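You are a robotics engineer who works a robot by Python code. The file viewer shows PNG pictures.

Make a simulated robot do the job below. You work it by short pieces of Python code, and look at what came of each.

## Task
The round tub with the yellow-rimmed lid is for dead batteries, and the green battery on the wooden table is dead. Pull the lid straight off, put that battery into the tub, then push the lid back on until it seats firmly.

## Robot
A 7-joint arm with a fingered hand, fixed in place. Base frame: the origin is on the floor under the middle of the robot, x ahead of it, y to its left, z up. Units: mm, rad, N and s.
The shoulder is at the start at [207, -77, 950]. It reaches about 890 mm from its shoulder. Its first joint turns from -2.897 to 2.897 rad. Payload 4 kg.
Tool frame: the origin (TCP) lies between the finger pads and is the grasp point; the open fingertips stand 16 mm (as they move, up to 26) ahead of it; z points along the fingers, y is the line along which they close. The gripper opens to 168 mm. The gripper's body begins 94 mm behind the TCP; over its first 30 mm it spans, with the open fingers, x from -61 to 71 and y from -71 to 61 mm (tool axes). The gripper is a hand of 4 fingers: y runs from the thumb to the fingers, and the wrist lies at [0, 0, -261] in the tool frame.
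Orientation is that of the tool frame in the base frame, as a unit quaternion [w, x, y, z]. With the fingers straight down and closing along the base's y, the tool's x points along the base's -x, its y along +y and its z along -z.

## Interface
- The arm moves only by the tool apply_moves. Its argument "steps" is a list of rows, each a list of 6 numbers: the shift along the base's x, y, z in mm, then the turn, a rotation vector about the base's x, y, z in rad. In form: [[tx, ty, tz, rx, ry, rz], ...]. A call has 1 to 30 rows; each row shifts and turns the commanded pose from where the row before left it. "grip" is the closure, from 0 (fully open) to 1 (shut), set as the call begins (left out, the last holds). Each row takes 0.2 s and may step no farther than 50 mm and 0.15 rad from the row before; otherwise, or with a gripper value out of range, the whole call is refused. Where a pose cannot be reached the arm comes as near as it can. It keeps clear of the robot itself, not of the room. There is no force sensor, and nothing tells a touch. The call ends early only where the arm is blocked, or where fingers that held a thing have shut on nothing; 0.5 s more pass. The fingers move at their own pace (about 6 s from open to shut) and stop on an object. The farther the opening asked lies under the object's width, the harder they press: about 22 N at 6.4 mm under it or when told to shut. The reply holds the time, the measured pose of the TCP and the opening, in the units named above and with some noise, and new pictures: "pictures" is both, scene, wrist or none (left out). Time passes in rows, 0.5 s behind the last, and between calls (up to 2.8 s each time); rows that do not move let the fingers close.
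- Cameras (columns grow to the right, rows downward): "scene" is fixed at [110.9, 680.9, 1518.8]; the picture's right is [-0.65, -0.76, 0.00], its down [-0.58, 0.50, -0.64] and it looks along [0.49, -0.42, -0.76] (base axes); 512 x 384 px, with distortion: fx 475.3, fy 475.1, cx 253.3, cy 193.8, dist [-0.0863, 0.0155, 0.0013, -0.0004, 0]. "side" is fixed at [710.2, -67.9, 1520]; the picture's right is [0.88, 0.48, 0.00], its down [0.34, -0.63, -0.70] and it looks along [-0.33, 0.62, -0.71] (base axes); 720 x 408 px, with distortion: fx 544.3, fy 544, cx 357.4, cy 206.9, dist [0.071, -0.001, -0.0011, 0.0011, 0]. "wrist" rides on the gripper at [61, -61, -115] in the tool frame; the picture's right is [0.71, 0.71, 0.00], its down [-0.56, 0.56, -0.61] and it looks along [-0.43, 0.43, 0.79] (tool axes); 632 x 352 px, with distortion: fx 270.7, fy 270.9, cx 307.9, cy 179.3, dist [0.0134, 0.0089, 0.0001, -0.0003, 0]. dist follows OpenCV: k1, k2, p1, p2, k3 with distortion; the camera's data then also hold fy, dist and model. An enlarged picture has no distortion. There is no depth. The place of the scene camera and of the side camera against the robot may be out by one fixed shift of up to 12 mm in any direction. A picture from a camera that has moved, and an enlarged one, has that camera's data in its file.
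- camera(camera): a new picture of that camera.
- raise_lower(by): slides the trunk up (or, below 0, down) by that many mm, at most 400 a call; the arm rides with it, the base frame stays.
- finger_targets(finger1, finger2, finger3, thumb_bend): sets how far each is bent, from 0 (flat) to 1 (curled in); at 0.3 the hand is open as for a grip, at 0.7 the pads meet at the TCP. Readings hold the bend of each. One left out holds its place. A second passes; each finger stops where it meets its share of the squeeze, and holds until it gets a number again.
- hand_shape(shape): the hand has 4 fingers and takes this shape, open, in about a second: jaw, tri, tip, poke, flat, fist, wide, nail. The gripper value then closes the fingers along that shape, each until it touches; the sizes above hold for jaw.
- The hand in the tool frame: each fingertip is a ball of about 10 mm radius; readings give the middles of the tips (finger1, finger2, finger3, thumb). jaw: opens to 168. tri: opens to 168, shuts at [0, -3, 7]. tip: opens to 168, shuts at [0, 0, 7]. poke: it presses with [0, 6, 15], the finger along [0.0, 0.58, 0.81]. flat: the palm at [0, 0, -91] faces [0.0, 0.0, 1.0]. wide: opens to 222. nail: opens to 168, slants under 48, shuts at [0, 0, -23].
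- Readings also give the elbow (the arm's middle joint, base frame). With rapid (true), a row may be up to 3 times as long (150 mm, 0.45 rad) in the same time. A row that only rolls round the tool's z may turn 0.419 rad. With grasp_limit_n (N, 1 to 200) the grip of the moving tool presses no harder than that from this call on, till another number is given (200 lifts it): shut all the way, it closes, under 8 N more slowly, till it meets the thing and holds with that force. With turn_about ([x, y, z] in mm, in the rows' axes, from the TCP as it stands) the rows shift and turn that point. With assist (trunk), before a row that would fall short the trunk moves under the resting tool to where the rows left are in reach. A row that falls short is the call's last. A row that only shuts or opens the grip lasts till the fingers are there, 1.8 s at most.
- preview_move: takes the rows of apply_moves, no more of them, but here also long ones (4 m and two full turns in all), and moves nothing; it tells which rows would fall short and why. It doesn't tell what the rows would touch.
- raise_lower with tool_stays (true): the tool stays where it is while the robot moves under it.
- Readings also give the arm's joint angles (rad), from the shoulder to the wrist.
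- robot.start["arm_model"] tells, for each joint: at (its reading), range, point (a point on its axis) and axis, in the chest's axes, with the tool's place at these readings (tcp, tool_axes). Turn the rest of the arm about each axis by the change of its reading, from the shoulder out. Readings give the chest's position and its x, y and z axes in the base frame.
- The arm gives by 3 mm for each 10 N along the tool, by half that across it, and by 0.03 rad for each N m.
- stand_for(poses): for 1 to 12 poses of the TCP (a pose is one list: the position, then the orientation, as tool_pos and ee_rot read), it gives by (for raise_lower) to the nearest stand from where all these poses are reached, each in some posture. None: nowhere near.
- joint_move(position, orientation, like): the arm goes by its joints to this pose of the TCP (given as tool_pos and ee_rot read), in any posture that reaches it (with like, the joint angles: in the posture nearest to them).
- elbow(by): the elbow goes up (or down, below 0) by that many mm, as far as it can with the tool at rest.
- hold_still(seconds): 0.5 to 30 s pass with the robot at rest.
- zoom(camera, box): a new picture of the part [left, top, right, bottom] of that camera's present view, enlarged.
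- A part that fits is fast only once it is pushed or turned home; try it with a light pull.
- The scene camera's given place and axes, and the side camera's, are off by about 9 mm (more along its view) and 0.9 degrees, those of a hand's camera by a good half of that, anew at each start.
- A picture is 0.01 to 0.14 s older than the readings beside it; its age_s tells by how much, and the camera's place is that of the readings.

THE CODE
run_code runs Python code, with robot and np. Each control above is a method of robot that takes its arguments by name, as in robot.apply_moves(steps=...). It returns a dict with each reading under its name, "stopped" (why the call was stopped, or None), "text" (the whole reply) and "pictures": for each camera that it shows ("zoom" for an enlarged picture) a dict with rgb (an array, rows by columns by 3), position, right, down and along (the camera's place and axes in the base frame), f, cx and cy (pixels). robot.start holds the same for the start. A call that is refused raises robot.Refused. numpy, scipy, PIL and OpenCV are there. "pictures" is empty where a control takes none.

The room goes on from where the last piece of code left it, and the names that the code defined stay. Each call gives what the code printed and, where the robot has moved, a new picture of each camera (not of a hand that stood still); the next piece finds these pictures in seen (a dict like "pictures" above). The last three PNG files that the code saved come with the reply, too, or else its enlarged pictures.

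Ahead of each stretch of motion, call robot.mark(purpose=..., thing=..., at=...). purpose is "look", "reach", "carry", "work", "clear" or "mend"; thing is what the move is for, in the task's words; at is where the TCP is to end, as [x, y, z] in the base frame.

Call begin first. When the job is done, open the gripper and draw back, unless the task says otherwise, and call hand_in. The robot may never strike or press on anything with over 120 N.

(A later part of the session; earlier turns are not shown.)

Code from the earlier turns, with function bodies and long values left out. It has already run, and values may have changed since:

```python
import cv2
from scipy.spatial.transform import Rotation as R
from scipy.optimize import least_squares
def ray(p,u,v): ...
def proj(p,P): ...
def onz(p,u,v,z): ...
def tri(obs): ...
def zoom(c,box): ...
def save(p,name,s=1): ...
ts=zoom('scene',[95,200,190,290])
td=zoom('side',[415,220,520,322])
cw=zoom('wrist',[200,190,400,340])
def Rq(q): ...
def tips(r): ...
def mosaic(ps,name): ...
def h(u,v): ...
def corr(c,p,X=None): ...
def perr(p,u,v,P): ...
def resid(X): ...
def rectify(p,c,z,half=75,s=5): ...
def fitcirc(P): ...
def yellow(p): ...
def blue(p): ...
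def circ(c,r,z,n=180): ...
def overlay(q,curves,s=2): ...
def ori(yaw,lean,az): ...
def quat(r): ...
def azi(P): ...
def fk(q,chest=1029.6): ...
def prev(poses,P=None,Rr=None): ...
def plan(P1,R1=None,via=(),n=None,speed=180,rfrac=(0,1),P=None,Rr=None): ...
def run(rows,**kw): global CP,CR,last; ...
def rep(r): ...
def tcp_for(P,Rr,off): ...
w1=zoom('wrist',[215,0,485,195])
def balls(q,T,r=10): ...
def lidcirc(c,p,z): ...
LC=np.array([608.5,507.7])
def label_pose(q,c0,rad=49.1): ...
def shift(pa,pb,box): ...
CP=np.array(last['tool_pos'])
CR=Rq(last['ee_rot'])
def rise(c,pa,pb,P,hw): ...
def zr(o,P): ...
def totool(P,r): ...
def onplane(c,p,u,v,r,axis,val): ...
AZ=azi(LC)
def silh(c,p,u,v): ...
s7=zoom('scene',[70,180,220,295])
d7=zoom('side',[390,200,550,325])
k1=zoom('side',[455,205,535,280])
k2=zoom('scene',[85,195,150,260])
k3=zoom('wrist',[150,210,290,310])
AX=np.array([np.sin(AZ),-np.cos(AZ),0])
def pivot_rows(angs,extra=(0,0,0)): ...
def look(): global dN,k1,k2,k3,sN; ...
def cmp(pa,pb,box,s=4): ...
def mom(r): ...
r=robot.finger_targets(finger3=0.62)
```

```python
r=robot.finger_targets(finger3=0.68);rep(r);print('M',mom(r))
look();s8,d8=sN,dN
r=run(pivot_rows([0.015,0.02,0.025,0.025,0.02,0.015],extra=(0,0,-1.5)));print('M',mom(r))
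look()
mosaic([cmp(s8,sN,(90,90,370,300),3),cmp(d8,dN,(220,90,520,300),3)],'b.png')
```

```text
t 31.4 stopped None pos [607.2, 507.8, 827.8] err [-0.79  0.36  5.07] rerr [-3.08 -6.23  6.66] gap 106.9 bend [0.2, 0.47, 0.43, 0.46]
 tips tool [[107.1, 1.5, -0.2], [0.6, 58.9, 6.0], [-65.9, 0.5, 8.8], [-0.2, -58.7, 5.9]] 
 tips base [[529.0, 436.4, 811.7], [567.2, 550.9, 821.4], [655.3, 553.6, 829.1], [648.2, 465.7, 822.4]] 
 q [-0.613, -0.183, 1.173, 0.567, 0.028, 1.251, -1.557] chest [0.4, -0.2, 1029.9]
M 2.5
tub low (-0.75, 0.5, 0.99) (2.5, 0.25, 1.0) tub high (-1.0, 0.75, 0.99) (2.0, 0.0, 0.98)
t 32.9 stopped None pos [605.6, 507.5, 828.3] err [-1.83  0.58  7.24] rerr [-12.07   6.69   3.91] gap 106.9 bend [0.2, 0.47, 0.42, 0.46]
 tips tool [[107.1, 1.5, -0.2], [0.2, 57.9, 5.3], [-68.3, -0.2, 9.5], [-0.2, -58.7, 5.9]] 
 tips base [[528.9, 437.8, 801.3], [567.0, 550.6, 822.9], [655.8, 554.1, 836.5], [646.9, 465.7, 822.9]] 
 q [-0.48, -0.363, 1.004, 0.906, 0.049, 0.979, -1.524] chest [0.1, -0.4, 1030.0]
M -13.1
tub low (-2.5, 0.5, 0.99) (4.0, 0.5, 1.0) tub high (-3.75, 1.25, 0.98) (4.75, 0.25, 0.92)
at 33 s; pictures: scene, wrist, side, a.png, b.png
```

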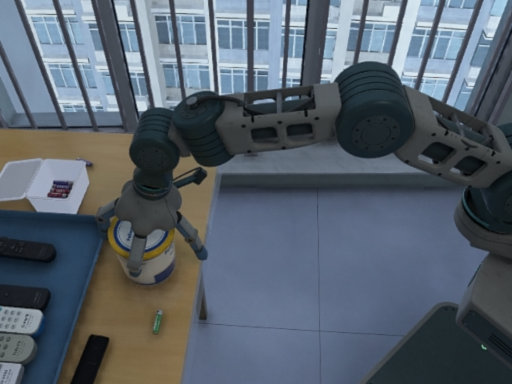

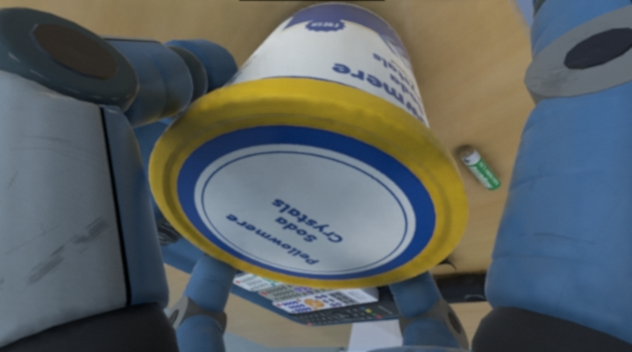

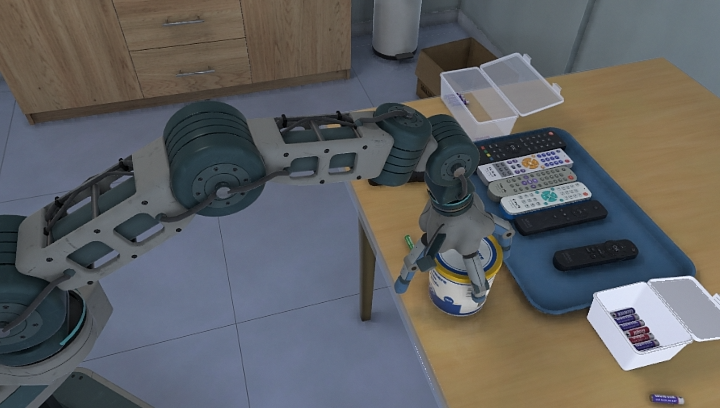

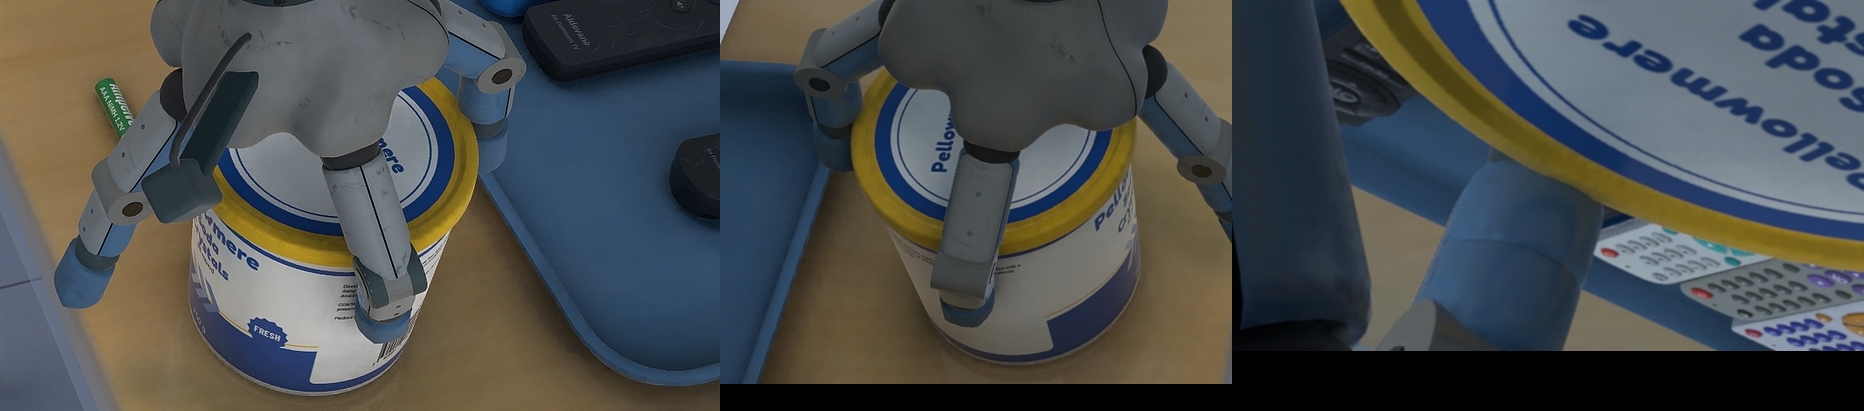

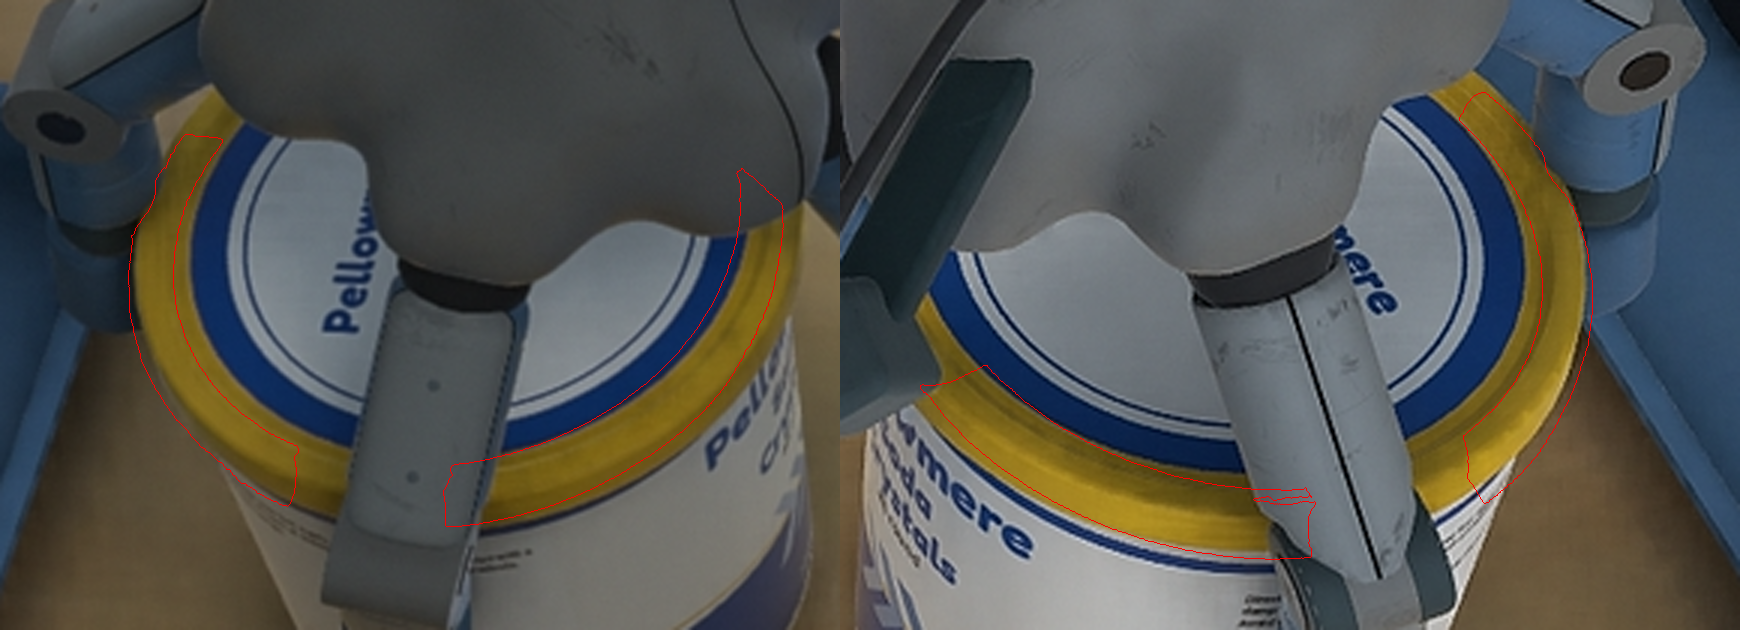

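```python
from scipy.ndimage import map_coordinates
def lidframe(x):
    n=np.array([x[3],x[4],1.]);n/=np.linalg.norm(n);a=np.cross([0,1,0],n);a/=np.linalg.norm(a);return a,np.cross(n,a),n
def edgepts(q,x,rad,w):
    a,b,n=lidframe(x);im=np.asarray(q['rgb']).astype(float);s=(im[...,2]-im[...,0])/(im.sum(2)+20)
    out=[];rr=np.linspace(rad-w,rad+w,int(w*20)+1)
    for t in np.linspace(0,2*np.pi,180,endpoint=False):
        uv=proj(q,x[:3]+np.outer(rr,a*np.cos(t)+b*np.sin(t)))
        v=map_coordinates(s,[uv[:,1],uv[:,0]],order=1,mode='constant')
        k=np.where((v[:-1]>0)&(v[1:]<=0))[0]
        for i in k:
            if v[max(0,i-20):i+1].max()>0.3 and v[i:i+21].min()<-0.28: out.append(uv[i]+(uv[i+1]-uv[i])*v[i]/(v[i]-v[i+1]));break
    return out
def lidpose(views,c0,rad=49.1):
    x=np.r_[c0,0,0].astype(float) if len(c0)==3 else np.array(c0,float)
    for w in (10,4):
        O=[];D=[]
        for c,p in views:
            q=corr(c,p)
            for u,v in edgepts(q,x,rad,w): o,d=ray(q,u,v);O.append(o);D.append(d)
        O=np.array(O);D=np.array(D)
        def f(x):
            n=np.array([x[3],x[4],1.]);t=((x[:3]-O)@n)/(D@n);return np.linalg.norm(O+D*t[:,None]-x[:3],axis=1)-rad
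        s=least_squares(f,x,loss='soft_l1',f_scale=0.3,x_scale=[1,1,1,.01,.01]);x=s.x
    return x*[1,1,1,1000,1000],len(O),round(float(np.std(s.fun)),2)
print('start',lidpose([('scene',ts),('side',td)],[*LC,859]))
print('w1',lidpose([('wrist',w1)],[*LC,859]))
print('before',lidpose([('scene',s8),('side',d8)],[*LC,859]))
print('now',lidpose([('scene',sN),('side',dN)],[*LC,861]))
print('now w',lidpose([('wrist',seen['wrist'])],[*LC,861]))
a=zoom('side',[425,250,515,300]);save(a,'a.png',2)
b=zoom('wrist',[140,40,480,230]);save(b,'b.png',2)
```

```text
start (array([608.68, 507.67, 858.9 ,  22.31,  18.51]), 360, 0.48)
w1 (array([608.98, 510.27, 854.97,   1.19,  -0.96]), 180, 0.03)
before (array([607.24, 506.56, 860.52,  22.57,  12.05]), 163, 0.36)
now (array([604.74, 504.59, 863.61, -23.41,   0.47]), 168, 0.28)
now w (array([605.48, 506.68, 859.9 , -47.18, -12.96]), 90, 0.03)
at 33 s; pictures: a.png, b.png
```

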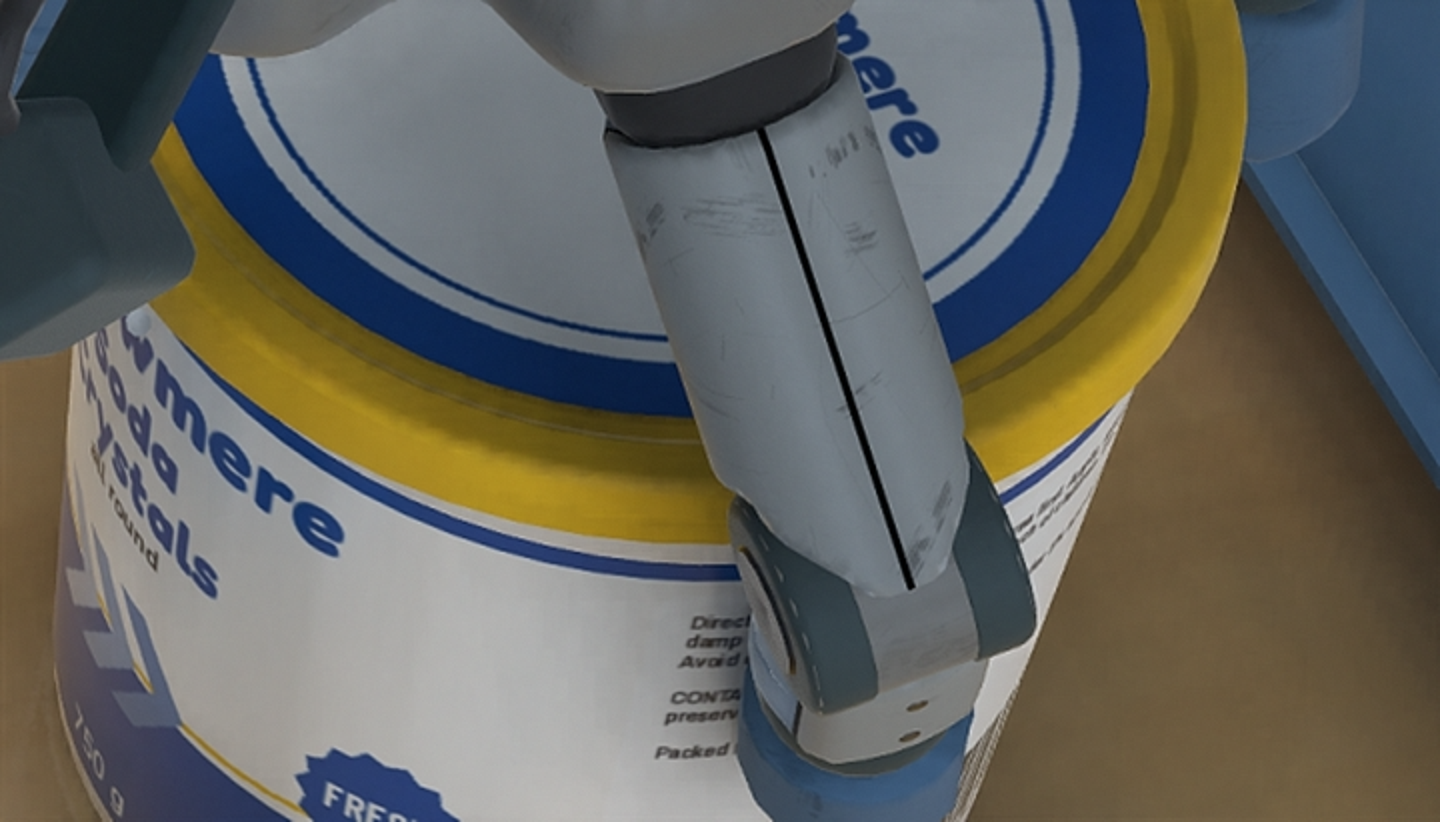

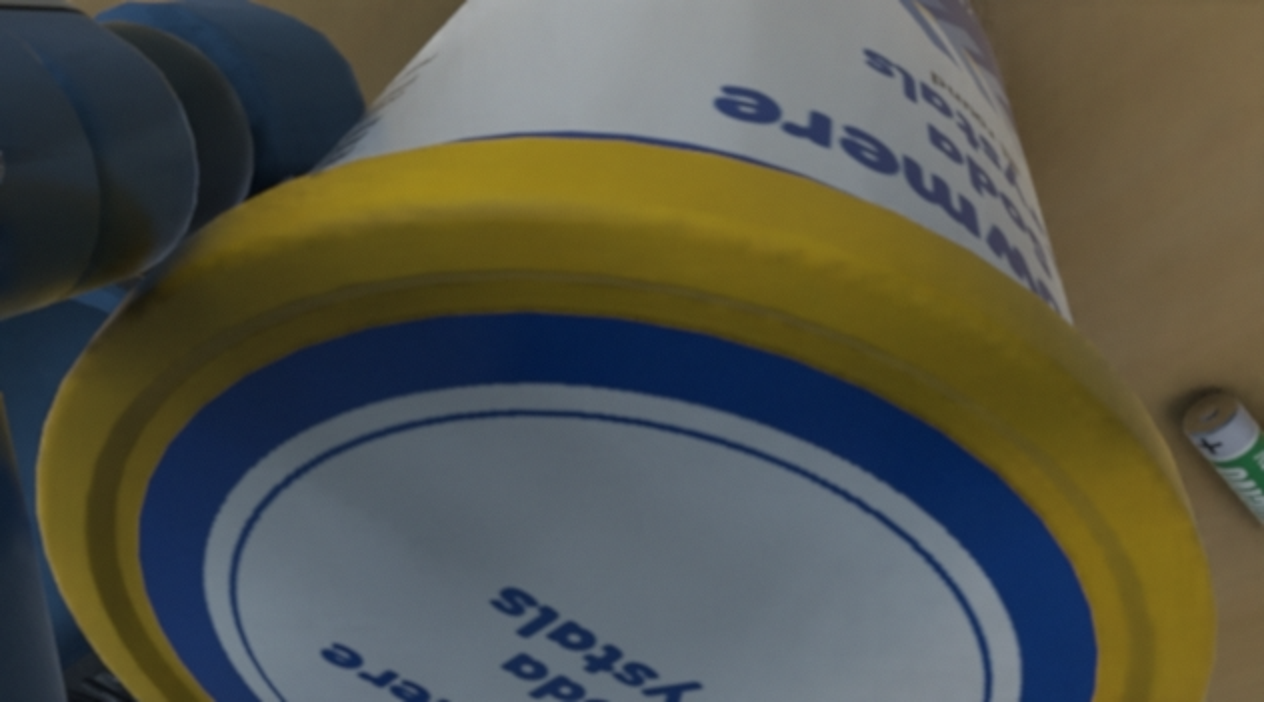

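```python
for rad in (48.0,48.2,48.4): print(rad,lidpose([('scene',ts),('side',td)],[*LC,859],rad),lidpose([('wrist',w1)],[*LC,859],rad))
s9,d9=sN,dN
r=run(pivot_rows([0.015,0.02,0.012]));print('M',mom(r))
look()
for nm,v in (('before',[('scene',s8),('side',d8)]),('mid',[('scene',s9),('side',d9)]),('now',[('scene',sN),('side',dN)])): print(nm,lidpose(v,[605,505,862],48.2))
```

```text
48.0 (array([608.37, 507.42, 859.27,  -7.22,  -5.81]), 360, 0.13) (array([608.51, 508.08, 858.2 ,   1.19,  -0.96]), 180, 0.03)
48.2 (array([608.41, 507.46, 859.22,  -1.84,  -1.3 ]), 360, 0.05) (array([608.6 , 508.47, 857.61,   1.19,  -0.96]), 180, 0.03)
48.4 (array([608.44, 507.49, 859.18,   3.12,   3.06]), 360, 0.09) (array([608.68, 508.87, 857.03,   1.19,  -0.96]), 180, 0.03)
t 33.6 stopped None pos [606.2, 508.1, 827.1] err [-1.01  1.38  6.12] rerr [-13.3    7.63   2.23] gap 106.9 bend [0.2, 0.47, 0.42, 0.46]
 tips tool [[107.1, 1.5, -0.2], [0.2, 57.9, 5.3], [-68.3, 0.3, 7.5], [-0.2, -58.7, 5.9]] 
 tips base [[530.4, 439.4, 795.4], [567.8, 551.4, 821.7], [655.3, 554.3, 840.3], [647.6, 466.4, 821.8]] 
 q [-0.438, -0.419, 0.953, 1.011, 0.056, 0.88, -1.513] chest [-1.1, 0.8, 1030.7]
M -14.6
tub low (-2.5, 1.0, 0.98) (5.0, 0.25, 1.0) tub high (-3.75, 2.0, 0.96) (5.75, -0.5, 0.74)
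before (array([607.93, 507.15, 859.2 ,  -0.2 ,  -2.91]), 165, 0.06)
mid (array([605.53, 505.21, 862.17, -49.93, -13.49]), 171, 0.07)
now (array([602.77, 504.57, 863.12, -82.32, -34.45]), 172, 0.06)
at 34 s; pictures: scene, wrist, side, a.png
```

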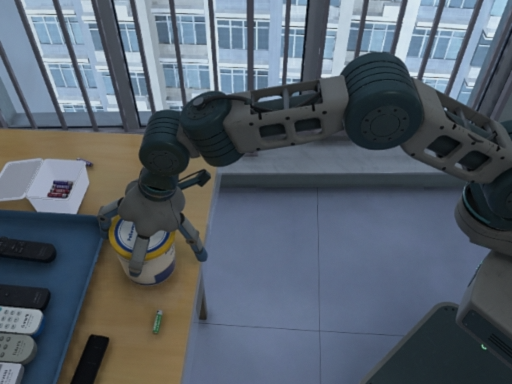

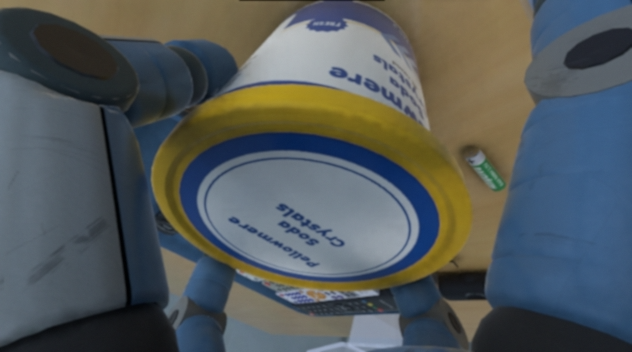

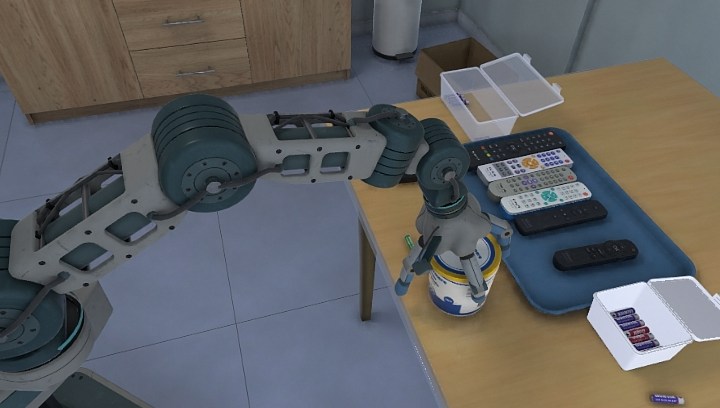

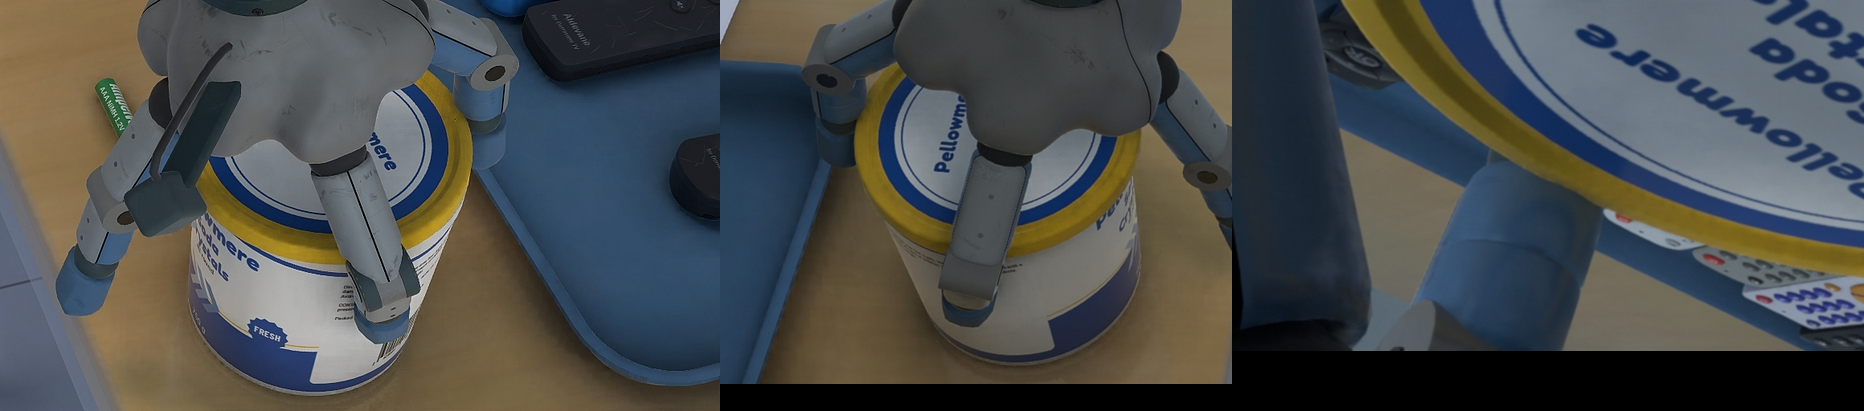

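```python
robot.mark(purpose='reach',thing='yellow-rimmed lid',at=[606.0,506.0,865.0])
r=robot.finger_targets(finger3=0.30);rep(r);print('M',mom(r))
look();print(lidpose([('scene',sN),('side',dN)],[605,505,862],48.25))
```

```text
t 34.5 stopped None pos [604.9, 509.3, 827.4] err [-2.31  2.58  6.42] rerr [-8.22 -1.66  7.06] gap 106.9 bend [0.2, 0.47, 0.39, 0.46]
 tips tool [[107.1, 1.5, -0.2], [0.2, 57.9, 5.3], [-75.1, -0.5, 10.5], [-0.2, -58.7, 5.9]] 
 tips base [[529.7, 440.4, 794.6], [566.3, 552.5, 821.9], [659.6, 560.1, 840.5], [646.6, 467.8, 822.3]] 
 q [-0.431, -0.431, 0.944, 1.031, 0.061, 0.853, -1.515] chest [-1.1, 0.9, 1030.7]
M -4.4
tub low (-1.75, 0.75, 0.99) (4.75, 0.75, 1.0) tub high (-2.25, 1.0, 0.97) (4.25, -0.25, 0.86)
(array([603.78, 505.9 , 862.98, -58.81, -17.8 ]), 174, 0.07)
at 35 s; pictures: scene, wrist, side, a.png
```

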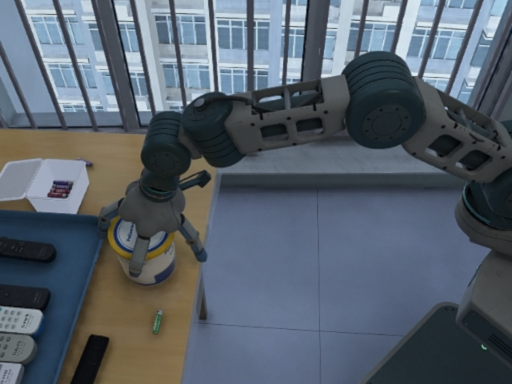

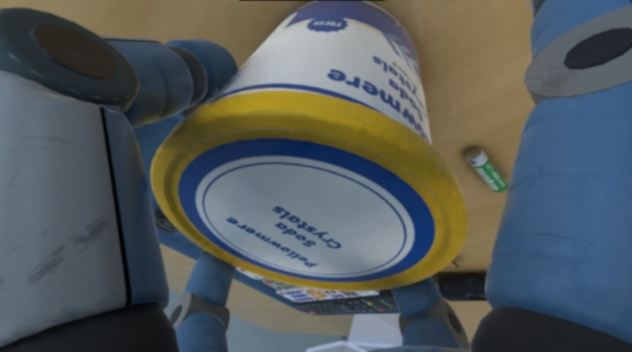

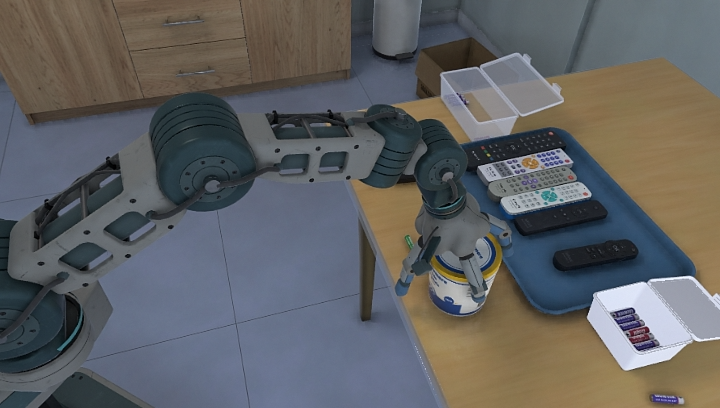

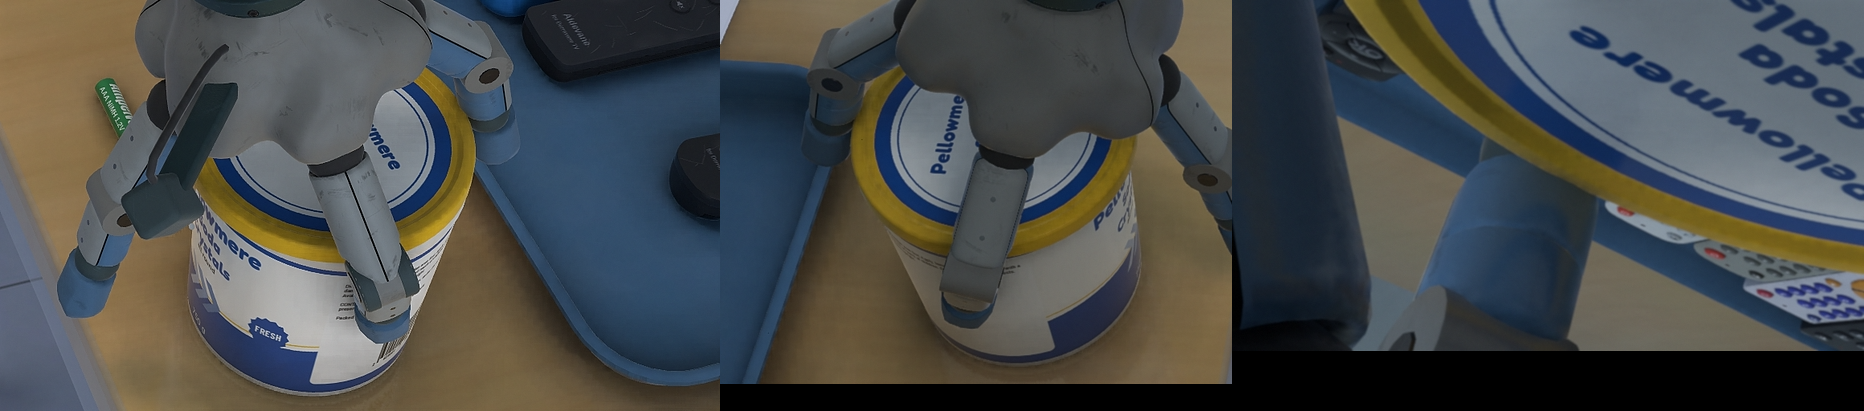

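```python
r=run([[-0.5,0.3,3.2,0,0,0],[-0.5,0.3,3.0,0,0,0]])
r=run([[0]*6]*5,grip=0.2);print(r['shape'])
look();print(lidpose([('scene',sN),('side',dN)],[605,505,862],48.25))
```

```text
t 35.1 stopped None pos [606.4, 508.2, 826.9] err [ 0.19  0.88 -0.28] rerr [-10.89  -0.25   6.16] gap 107.0 bend [0.2, 0.47, 0.39, 0.46]
 tips tool [[107.1, 1.5, -0.2], [0.2, 57.9, 5.3], [-75.2, 0.1, 11.7], [-0.2, -58.7, 5.9]] 
 tips base [[531.1, 439.3, 794.4], [567.9, 551.4, 821.3], [661.1, 559.8, 838.7], [648.0, 466.7, 821.8]] 
 q [-0.435, -0.429, 0.942, 1.028, 0.063, 0.862, -1.517] chest [0.2, 0.0, 1028.2]
t 37.1 stopped None pos [606.2, 508.6, 826.7] err [-0.01  1.28 -0.48] rerr [-3.78  0.42  1.41] gap 133.5 bend [0.05, 0.38, 0.04, 0.38]
 tips tool [[124.3, 0.1, -12.2], [-0.1, 77.3, 6.4], [-123.7, 0.6, -13.4], [-0.6, -77.2, 7.9]] 
 tips base [[516.8, 425.6, 799.9], [555.1, 566.7, 820.5], [688.9, 586.4, 877.7], [660.9, 454.1, 819.6]] 
 q [-0.429, -0.431, 0.941, 1.035, 0.052, 0.853, -1.506] chest [0.2, 0.0, 1028.3]
tip
tub low (-1.75, 0.5, 0.99) (4.75, 0.75, 1.0) tub high (-2.25, 1.0, 0.97) (4.25, -0.25, 0.86)
(array([603.82, 506.1 , 862.88, -58.96, -14.78]), 173, 0.07)
at 37 s; pictures: scene, wrist, side, a.png
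```

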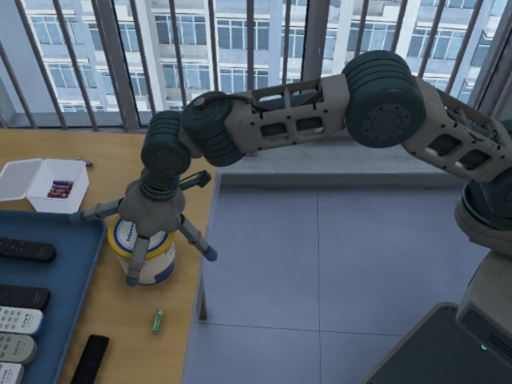

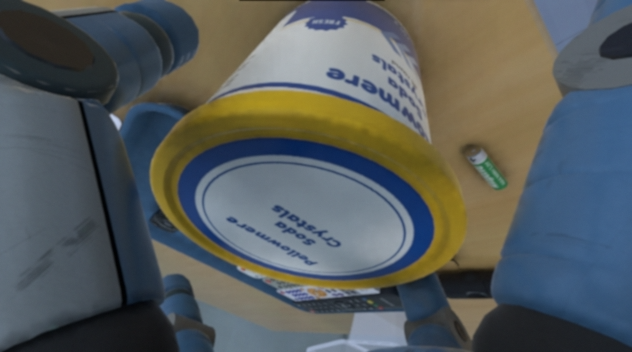

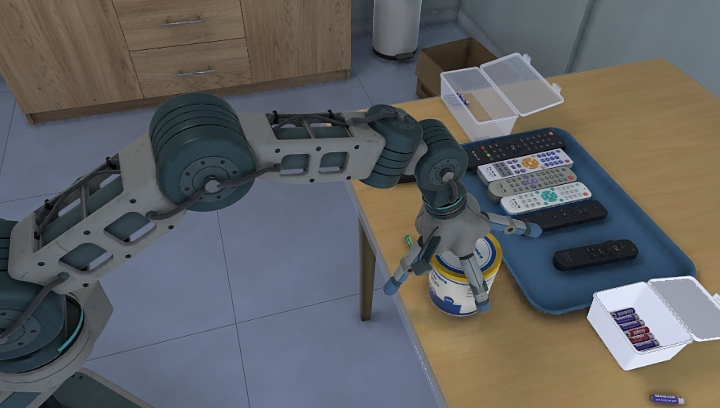

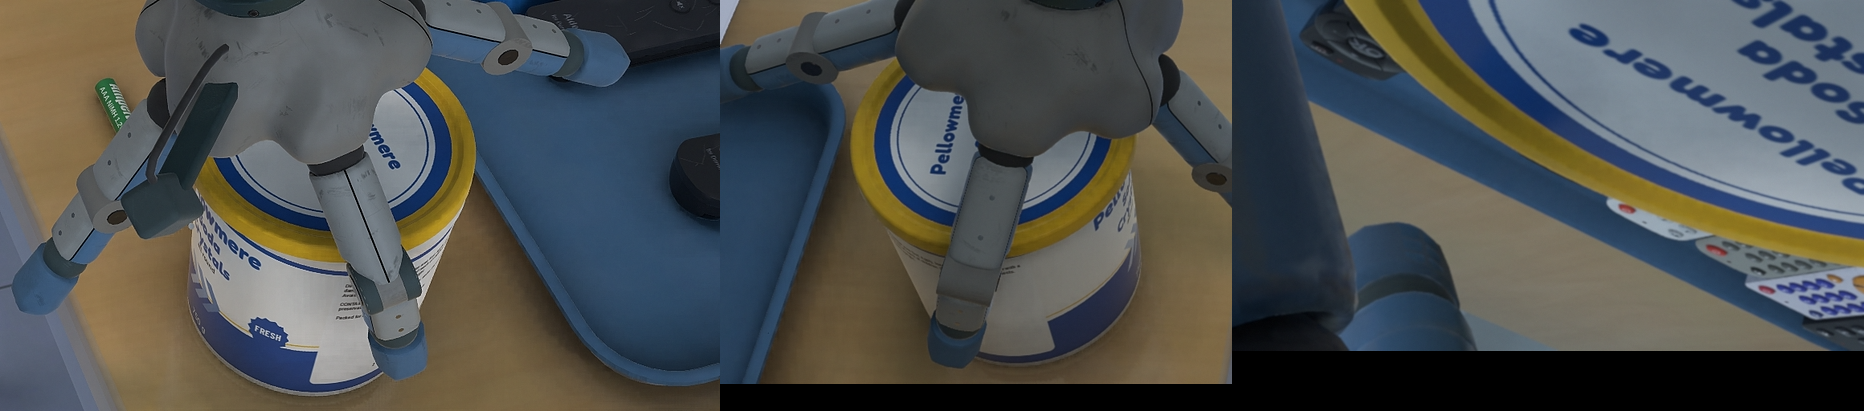

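```python
lp=lidpose([('scene',sN),('side',dN)],[605,505,862],48.25)[0]
nn=np.array([lp[3]/1000,lp[4]/1000,1]);nn/=np.linalg.norm(nn)
Rt=R.from_rotvec(np.cross([0,0,1],nn));RL=ori(AZ,0.21,AZ);Rg=Rt*RL
G3=tcp_for(lp[:3]-1.6*nn,Rg,[0,0,6.5])+[0.2,0,0.3]
robot.mark(purpose='reach',thing='yellow-rimmed lid',at=[float(v) for v in G3.round(1)])
r=run(plan(G3,Rg,n=5))
r=run([[0]*6],grip=0.40,grasp_limit_n=12)
robot.mark(purpose='work',thing='yellow-rimmed lid',at=[float(v) for v in (CP+[0,0,22]).round(1)])
r=run([[0,0,d,0,0,0] for d in (2,4,6,6,4)])
look();print(lidpose([('scene',sN),('side',dN)],[604,506,885],48.25))
```

```text
t 39.2 stopped None pos [602.2, 506.7, 867.6] err [-0.55  1.59 -0.26] rerr [ 1.58 -0.64  0.39] gap 133.5 bend [0.05, 0.38, 0.04, 0.38]
 tips tool [[124.3, 0.1, -12.2], [-0.1, 77.3, 6.4], [-123.7, 0.6, -13.4], [-0.6, -77.2, 7.9]] 
 tips base [[512.1, 422.7, 846.9], [551.2, 564.5, 859.3], [686.0, 586.8, 912.9], [656.7, 451.7, 862.3]] 
 q [-0.49, -0.374, 0.92, 0.916, 0.112, 1.044, -1.56] chest [0.3, 0.2, 1028.3]
t 40.5 stopped None pos [602.3, 506.2, 867.4] err [-0.45  1.09 -0.46] rerr [ 1.58 -0.64  0.39] gap 110.5 bend [0.15, 0.43, 0.15, 0.44]
 tips tool [[112.6, -0.2, -3.5], [0.5, 66.7, 6.9], [-112.0, -0.5, -3.8], [-0.3, -63.9, 5.7]] 
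 tips base [[522.5, 431.1, 841.3], [558.1, 555.9, 858.7], [680.6, 579.2, 900.4], [647.1, 460.4, 863.8]] 
 q [-0.49, -0.374, 0.92, 0.918, 0.112, 1.042, -1.56] chest [0.3, 0.0, 1028.3]
t 42.0 stopped None pos [601.3, 506.1, 888.9] err [-1.45  0.99 -0.96] rerr [ 1.58 -0.64  0.39] gap 110.2 bend [0.25, 0.43, 0.27, 0.45]
 tips tool [[100.7, -0.6, 4.6], [0.5, 66.7, 6.9], [-98.5, -0.2, 5.2], [-0.3, -63.9, 5.7]] 
 tips base [[531.8, 439.8, 858.1], [557.1, 555.8, 880.2], [671.8, 571.9, 909.7], [646.1, 460.3, 885.3]] 
 q [-0.504, -0.358, 0.897, 0.883, 0.122, 1.1, -1.576] chest [0.3, 0.1, 1028.3]
tub low (-1.75, 0.5, 0.99) (4.75, 0.75, 1.0) tub high (-2.25, 1.0, 0.96) (4.0, 0.0, 0.93)
(array([602.95, 506.13, 884.82, -64.55, -13.07]), 237, 0.06)
at 42 s; pictures: scene, wrist, side, a.png
```

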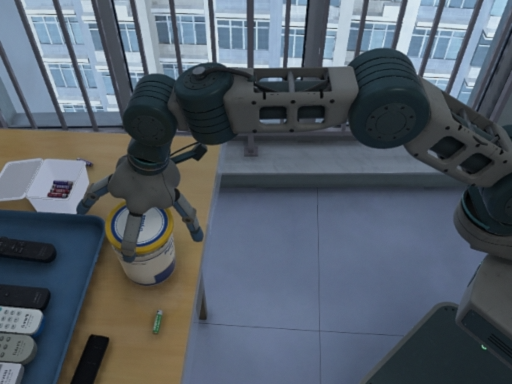

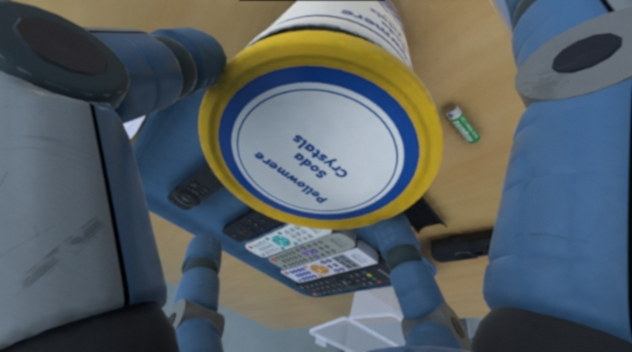

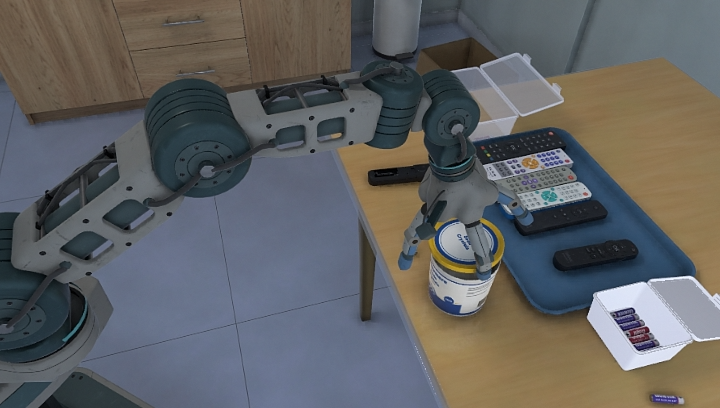

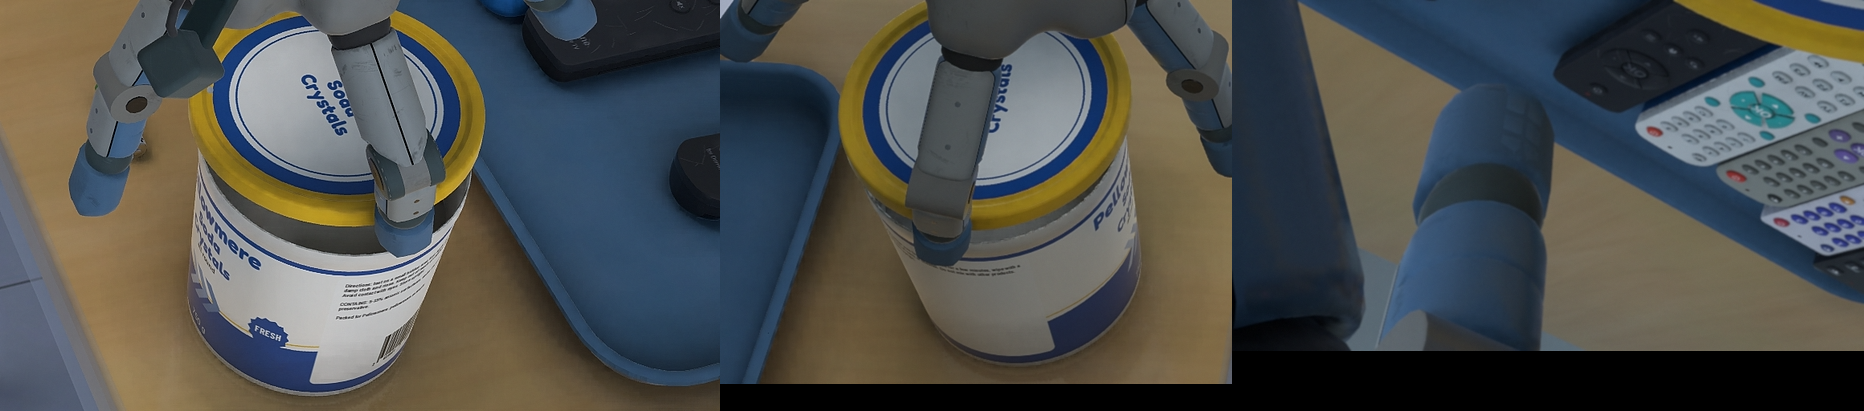

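```python
e1=zoom('scene',[130,125,260,225]);e2=zoom('side',[400,315,570,408])
NV=np.array([1,1,0])/2**.5;UV=np.array([-1,1,0])/2**.5
def line(n,z,u0=-380,u1=-100): return np.array([NV*n+UV*u+[0,0,z] for u in np.linspace(u0,u1,60)])
PK=(NV*764+UV*-238)[:2];print(PK)
cv_=[line(686,750.4),line(696,750.4),circ(PK,57.2,750.4)]
save(overlay(corr('scene',e1),cv_),'a.png');save(overlay(corr('side',e2),cv_),'b.png');save(overlay(corr('wrist',cw),cv_),'c.png')
```

```text
[708.52 371.94]
at 42 s; pictures: a.png, b.png, c.png
```

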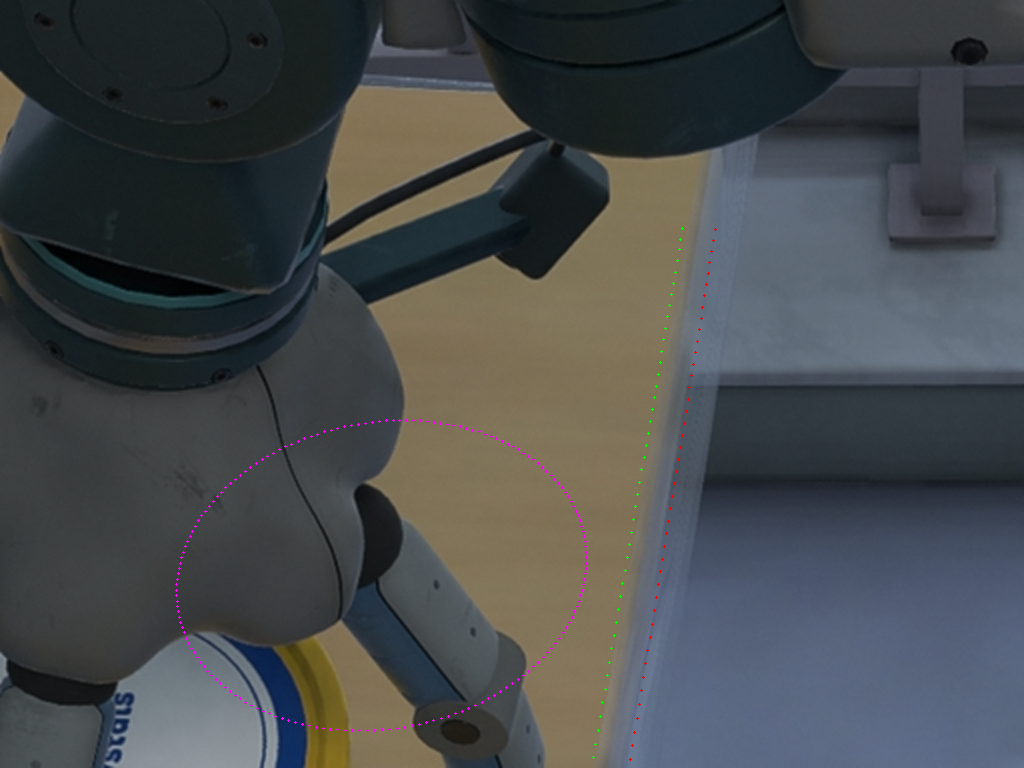

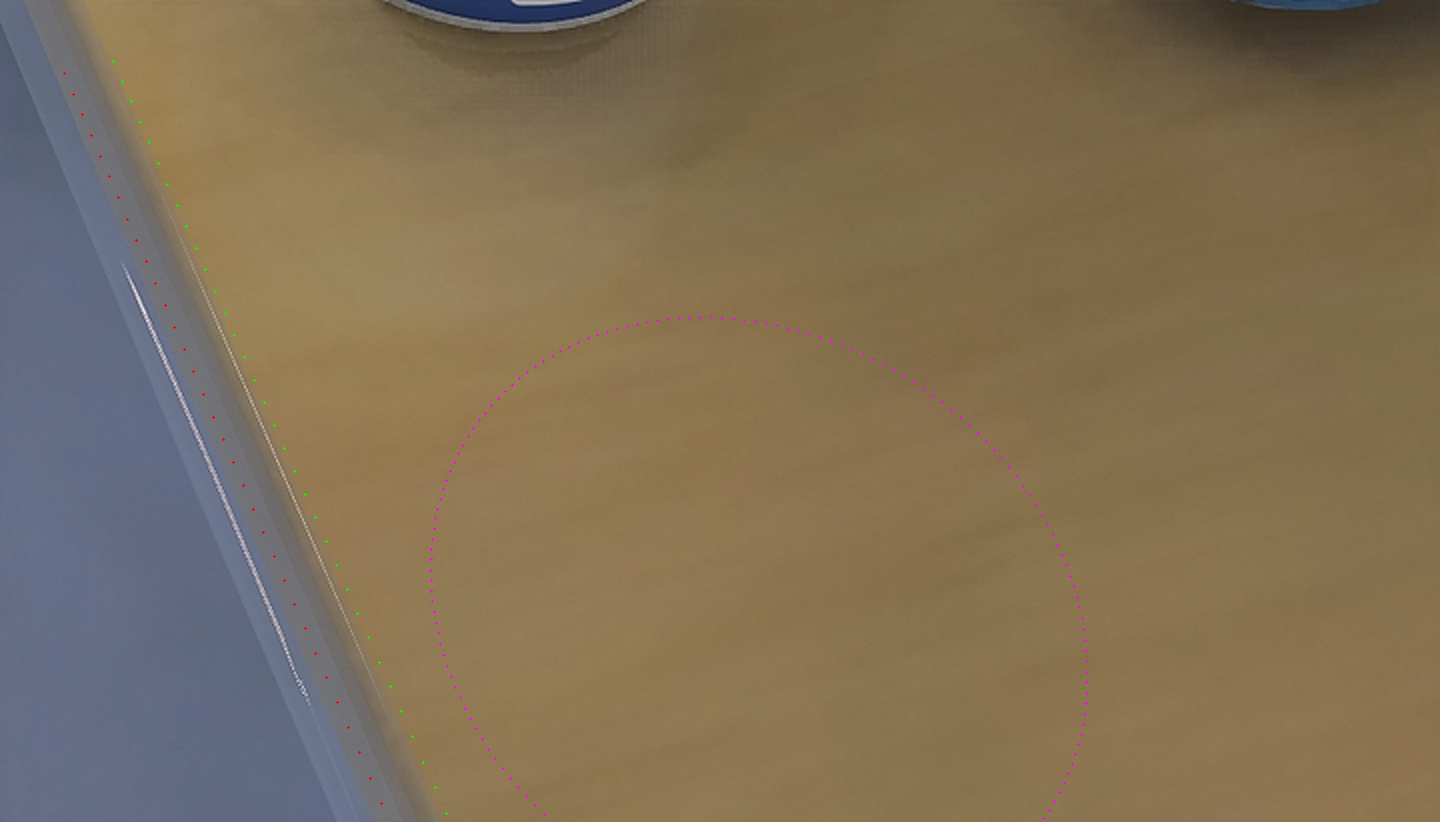

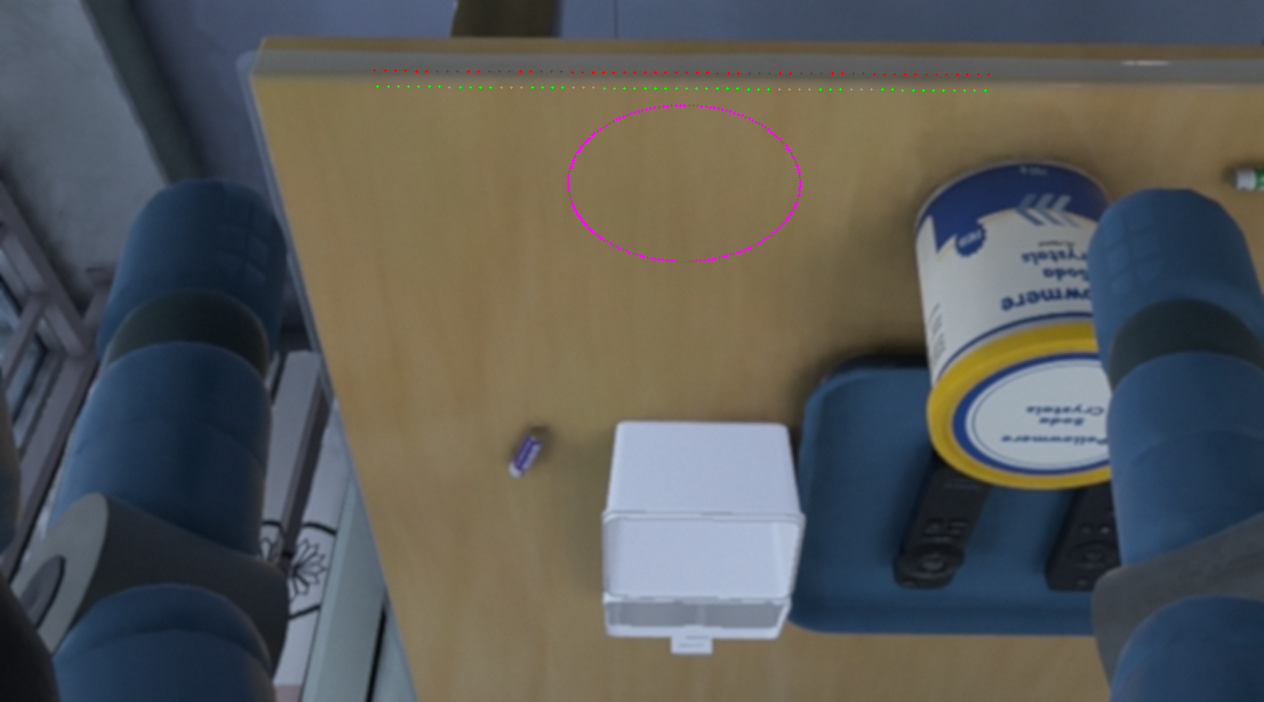

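```python
TC=np.array([607.0,506.4]);ZT=750.35
def handpts(tp):
    pts=[]
    for t,dv in zip(np.array(tp,float),([1,0,0],[0,1,0],[-1,0,0],[0,-1,0])):
        dv=np.array(dv,float);r_=t@dv;b=np.array([47,-94.]);e=np.array([r_,t[2]]);D=min(np.linalg.norm(e-b),111.9)
        a0=np.arctan2(e[0]-b[0],e[1]-b[1])+np.arccos(np.clip((51.6**2+D*D-60.5**2)/(2*51.6*D),-1,1))
        k=b+51.6*np.array([np.sin(a0),np.cos(a0)])
        for s in np.linspace(0,1,6):
            for p,rad in ((b+(k-b)*s,14),(k+(e-k)*s,14-4*min(1,s*2))): pts.append([*(dv*p[0]+[0,0,p[1]]),rad])
    for a in np.linspace(0,2*np.pi,16,endpoint=False):
        for z in (-108,-125): pts.append([47*np.cos(a),47*np.sin(a),z,16])
    pts.append([62,-62,-120,22]);return np.array(pts)
def clear(rows,tp,extra=None,P=None,Rr=None):
    H=handpts(tp)
    if extra is not None: H=np.r_[H,extra]
    P=CP.copy() if P is None else np.array(P,float);Rr=CR if Rr is None else Rr;out=[]
    for r in rows:
        m=1e9
        for _ in range(3):
            P=P+np.array(r[:3])/3;Rr=R.from_rotvec(np.array(r[3:])/3)*Rr;W=P+Rr.apply(H[:,:3])
            rr=np.linalg.norm(W[:,:2]-TC,axis=1);zz=np.clip(W[:,2],750,858);d=np.hypot(rr-(48+(zz-750)*0.06),W[:,2]-zz)-H[:,3]-1;m=min(m,d.min())
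        out.append(round(float(m)))
    return out
lp=lidpose([('scene',sN),('side',dN)],[604,506,885],48.25)[0]
nn=np.array([lp[3]/1000,lp[4]/1000,1]);nn/=np.linalg.norm(nn)
LOFF=CR.inv().apply(lp[:3]-CP);RP=R.from_rotvec(np.cross(nn,[0,0,1]))*CR
PK=(NV*756+UV*-240)[:2]
TP=tcp_for([*PK,761.3],RP,LOFF)
ex=np.c_[RP.inv().apply(circ([0,0],53,-4,24))+LOFF,np.full(24,6)]
rows=plan(TP,RP,via=[CP+(TP-CP)*[.5,.5,0]+[0,0,25],[TP[0],TP[1],CP[2]+30],[TP[0],TP[1],CP[2]],TP+[0,0,50]],speed=120,rfrac=(0,0.6))
print(LOFF,TP,len(rows),clear(rows,last['fingertips'],ex));print((TP+RP.apply(last['fingertips'])).round(1));print(np.array(rows)[-3:])
print(robot.preview_move(steps=rows)['text'])
```

```text
[0.49 0.76 5.06] [704.4  363.91 766.35] 16 [13, 16, 20, 24, 28, 30, 29, 27, 27, 31, 35, 33, 30, 31, 32, 32]
[[633.1 297.3 741.1]
 [659.8 413.5 759.8]
 [776.1 429.9 781.5]
 [748.9 318.  760.5]]
[[  0.08  -0.12 -15.84   0.     0.     0.  ]
 [  0.01  -0.02 -13.07   0.     0.     0.  ]
 [  0.    -0.    -9.84   0.     0.     0.  ]]
every row is in reach
fingertips at the last pose, as now bent (base frame): [[633.0, 299.0, 742.0], [660.0, 414.0, 760.0], [775.0, 431.0, 781.0], [748.0, 319.0, 760.0]]
at 42 s; pictures: scene, wrist, side
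```

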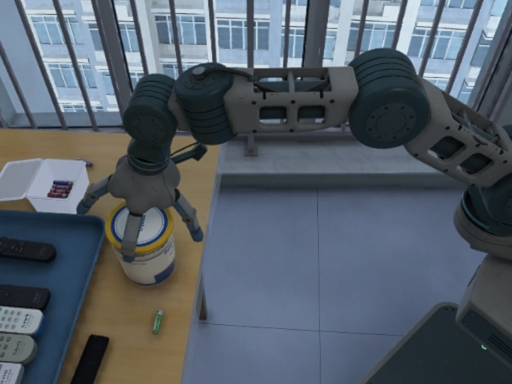

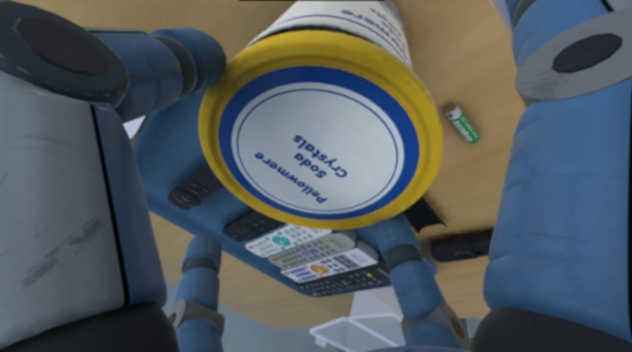

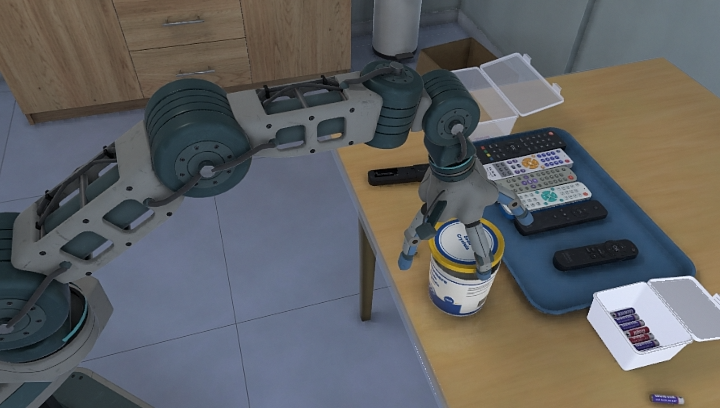

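```python
def soft(rows,fr=(0.62,0.28,0.10)):
    return rows[:-1]+[[v*f for v in rows[-1]] for f in fr]
robot.mark(purpose='carry',thing='yellow-rimmed lid',at=[float(v) for v in TP.round(1)])
r=run(soft(rows))
e1=zoom('scene',[100,135,260,290]);e2=zoom('side',[400,220,600,408])
print(lidpose([('wrist',robot.camera(camera='wrist')['pictures']['wrist'])],[*PK,761],48.25),lidpose([('scene',e1),('side',e2)],[*PK,761],48.25))
mosaic([e1,e2],'a.png')
```

```text
t 45.7 stopped None pos [703.8, 364.8, 768.3] err [-0.6   0.89  1.95] rerr [-0.55  0.41  2.89] gap 109.8 bend [0.27, 0.43, 0.27, 0.45]
 tips tool [[98.3, 0.1, 4.7], [0.5, 66.7, 6.9], [-98.5, -0.2, 5.2], [-0.3, -63.9, 5.7]] 
 tips base [[633.9, 300.1, 743.6], [659.0, 414.3, 761.8], [775.3, 431.0, 783.4], [748.4, 319.0, 762.5]] 
 q [-0.312, -0.229, 1.121, 0.888, -0.08, 0.929, -1.71] chest [-0.0, -0.1, 1028.4]
(array([706.34, 365.71, 761.17,  -0.06,   2.41]), 127, 0.03) (array([703.5 , 365.51, 763.8 ,  18.86,  -5.83]), 65, 0.19)
at 46 s; pictures: scene, wrist, side, a.png
```

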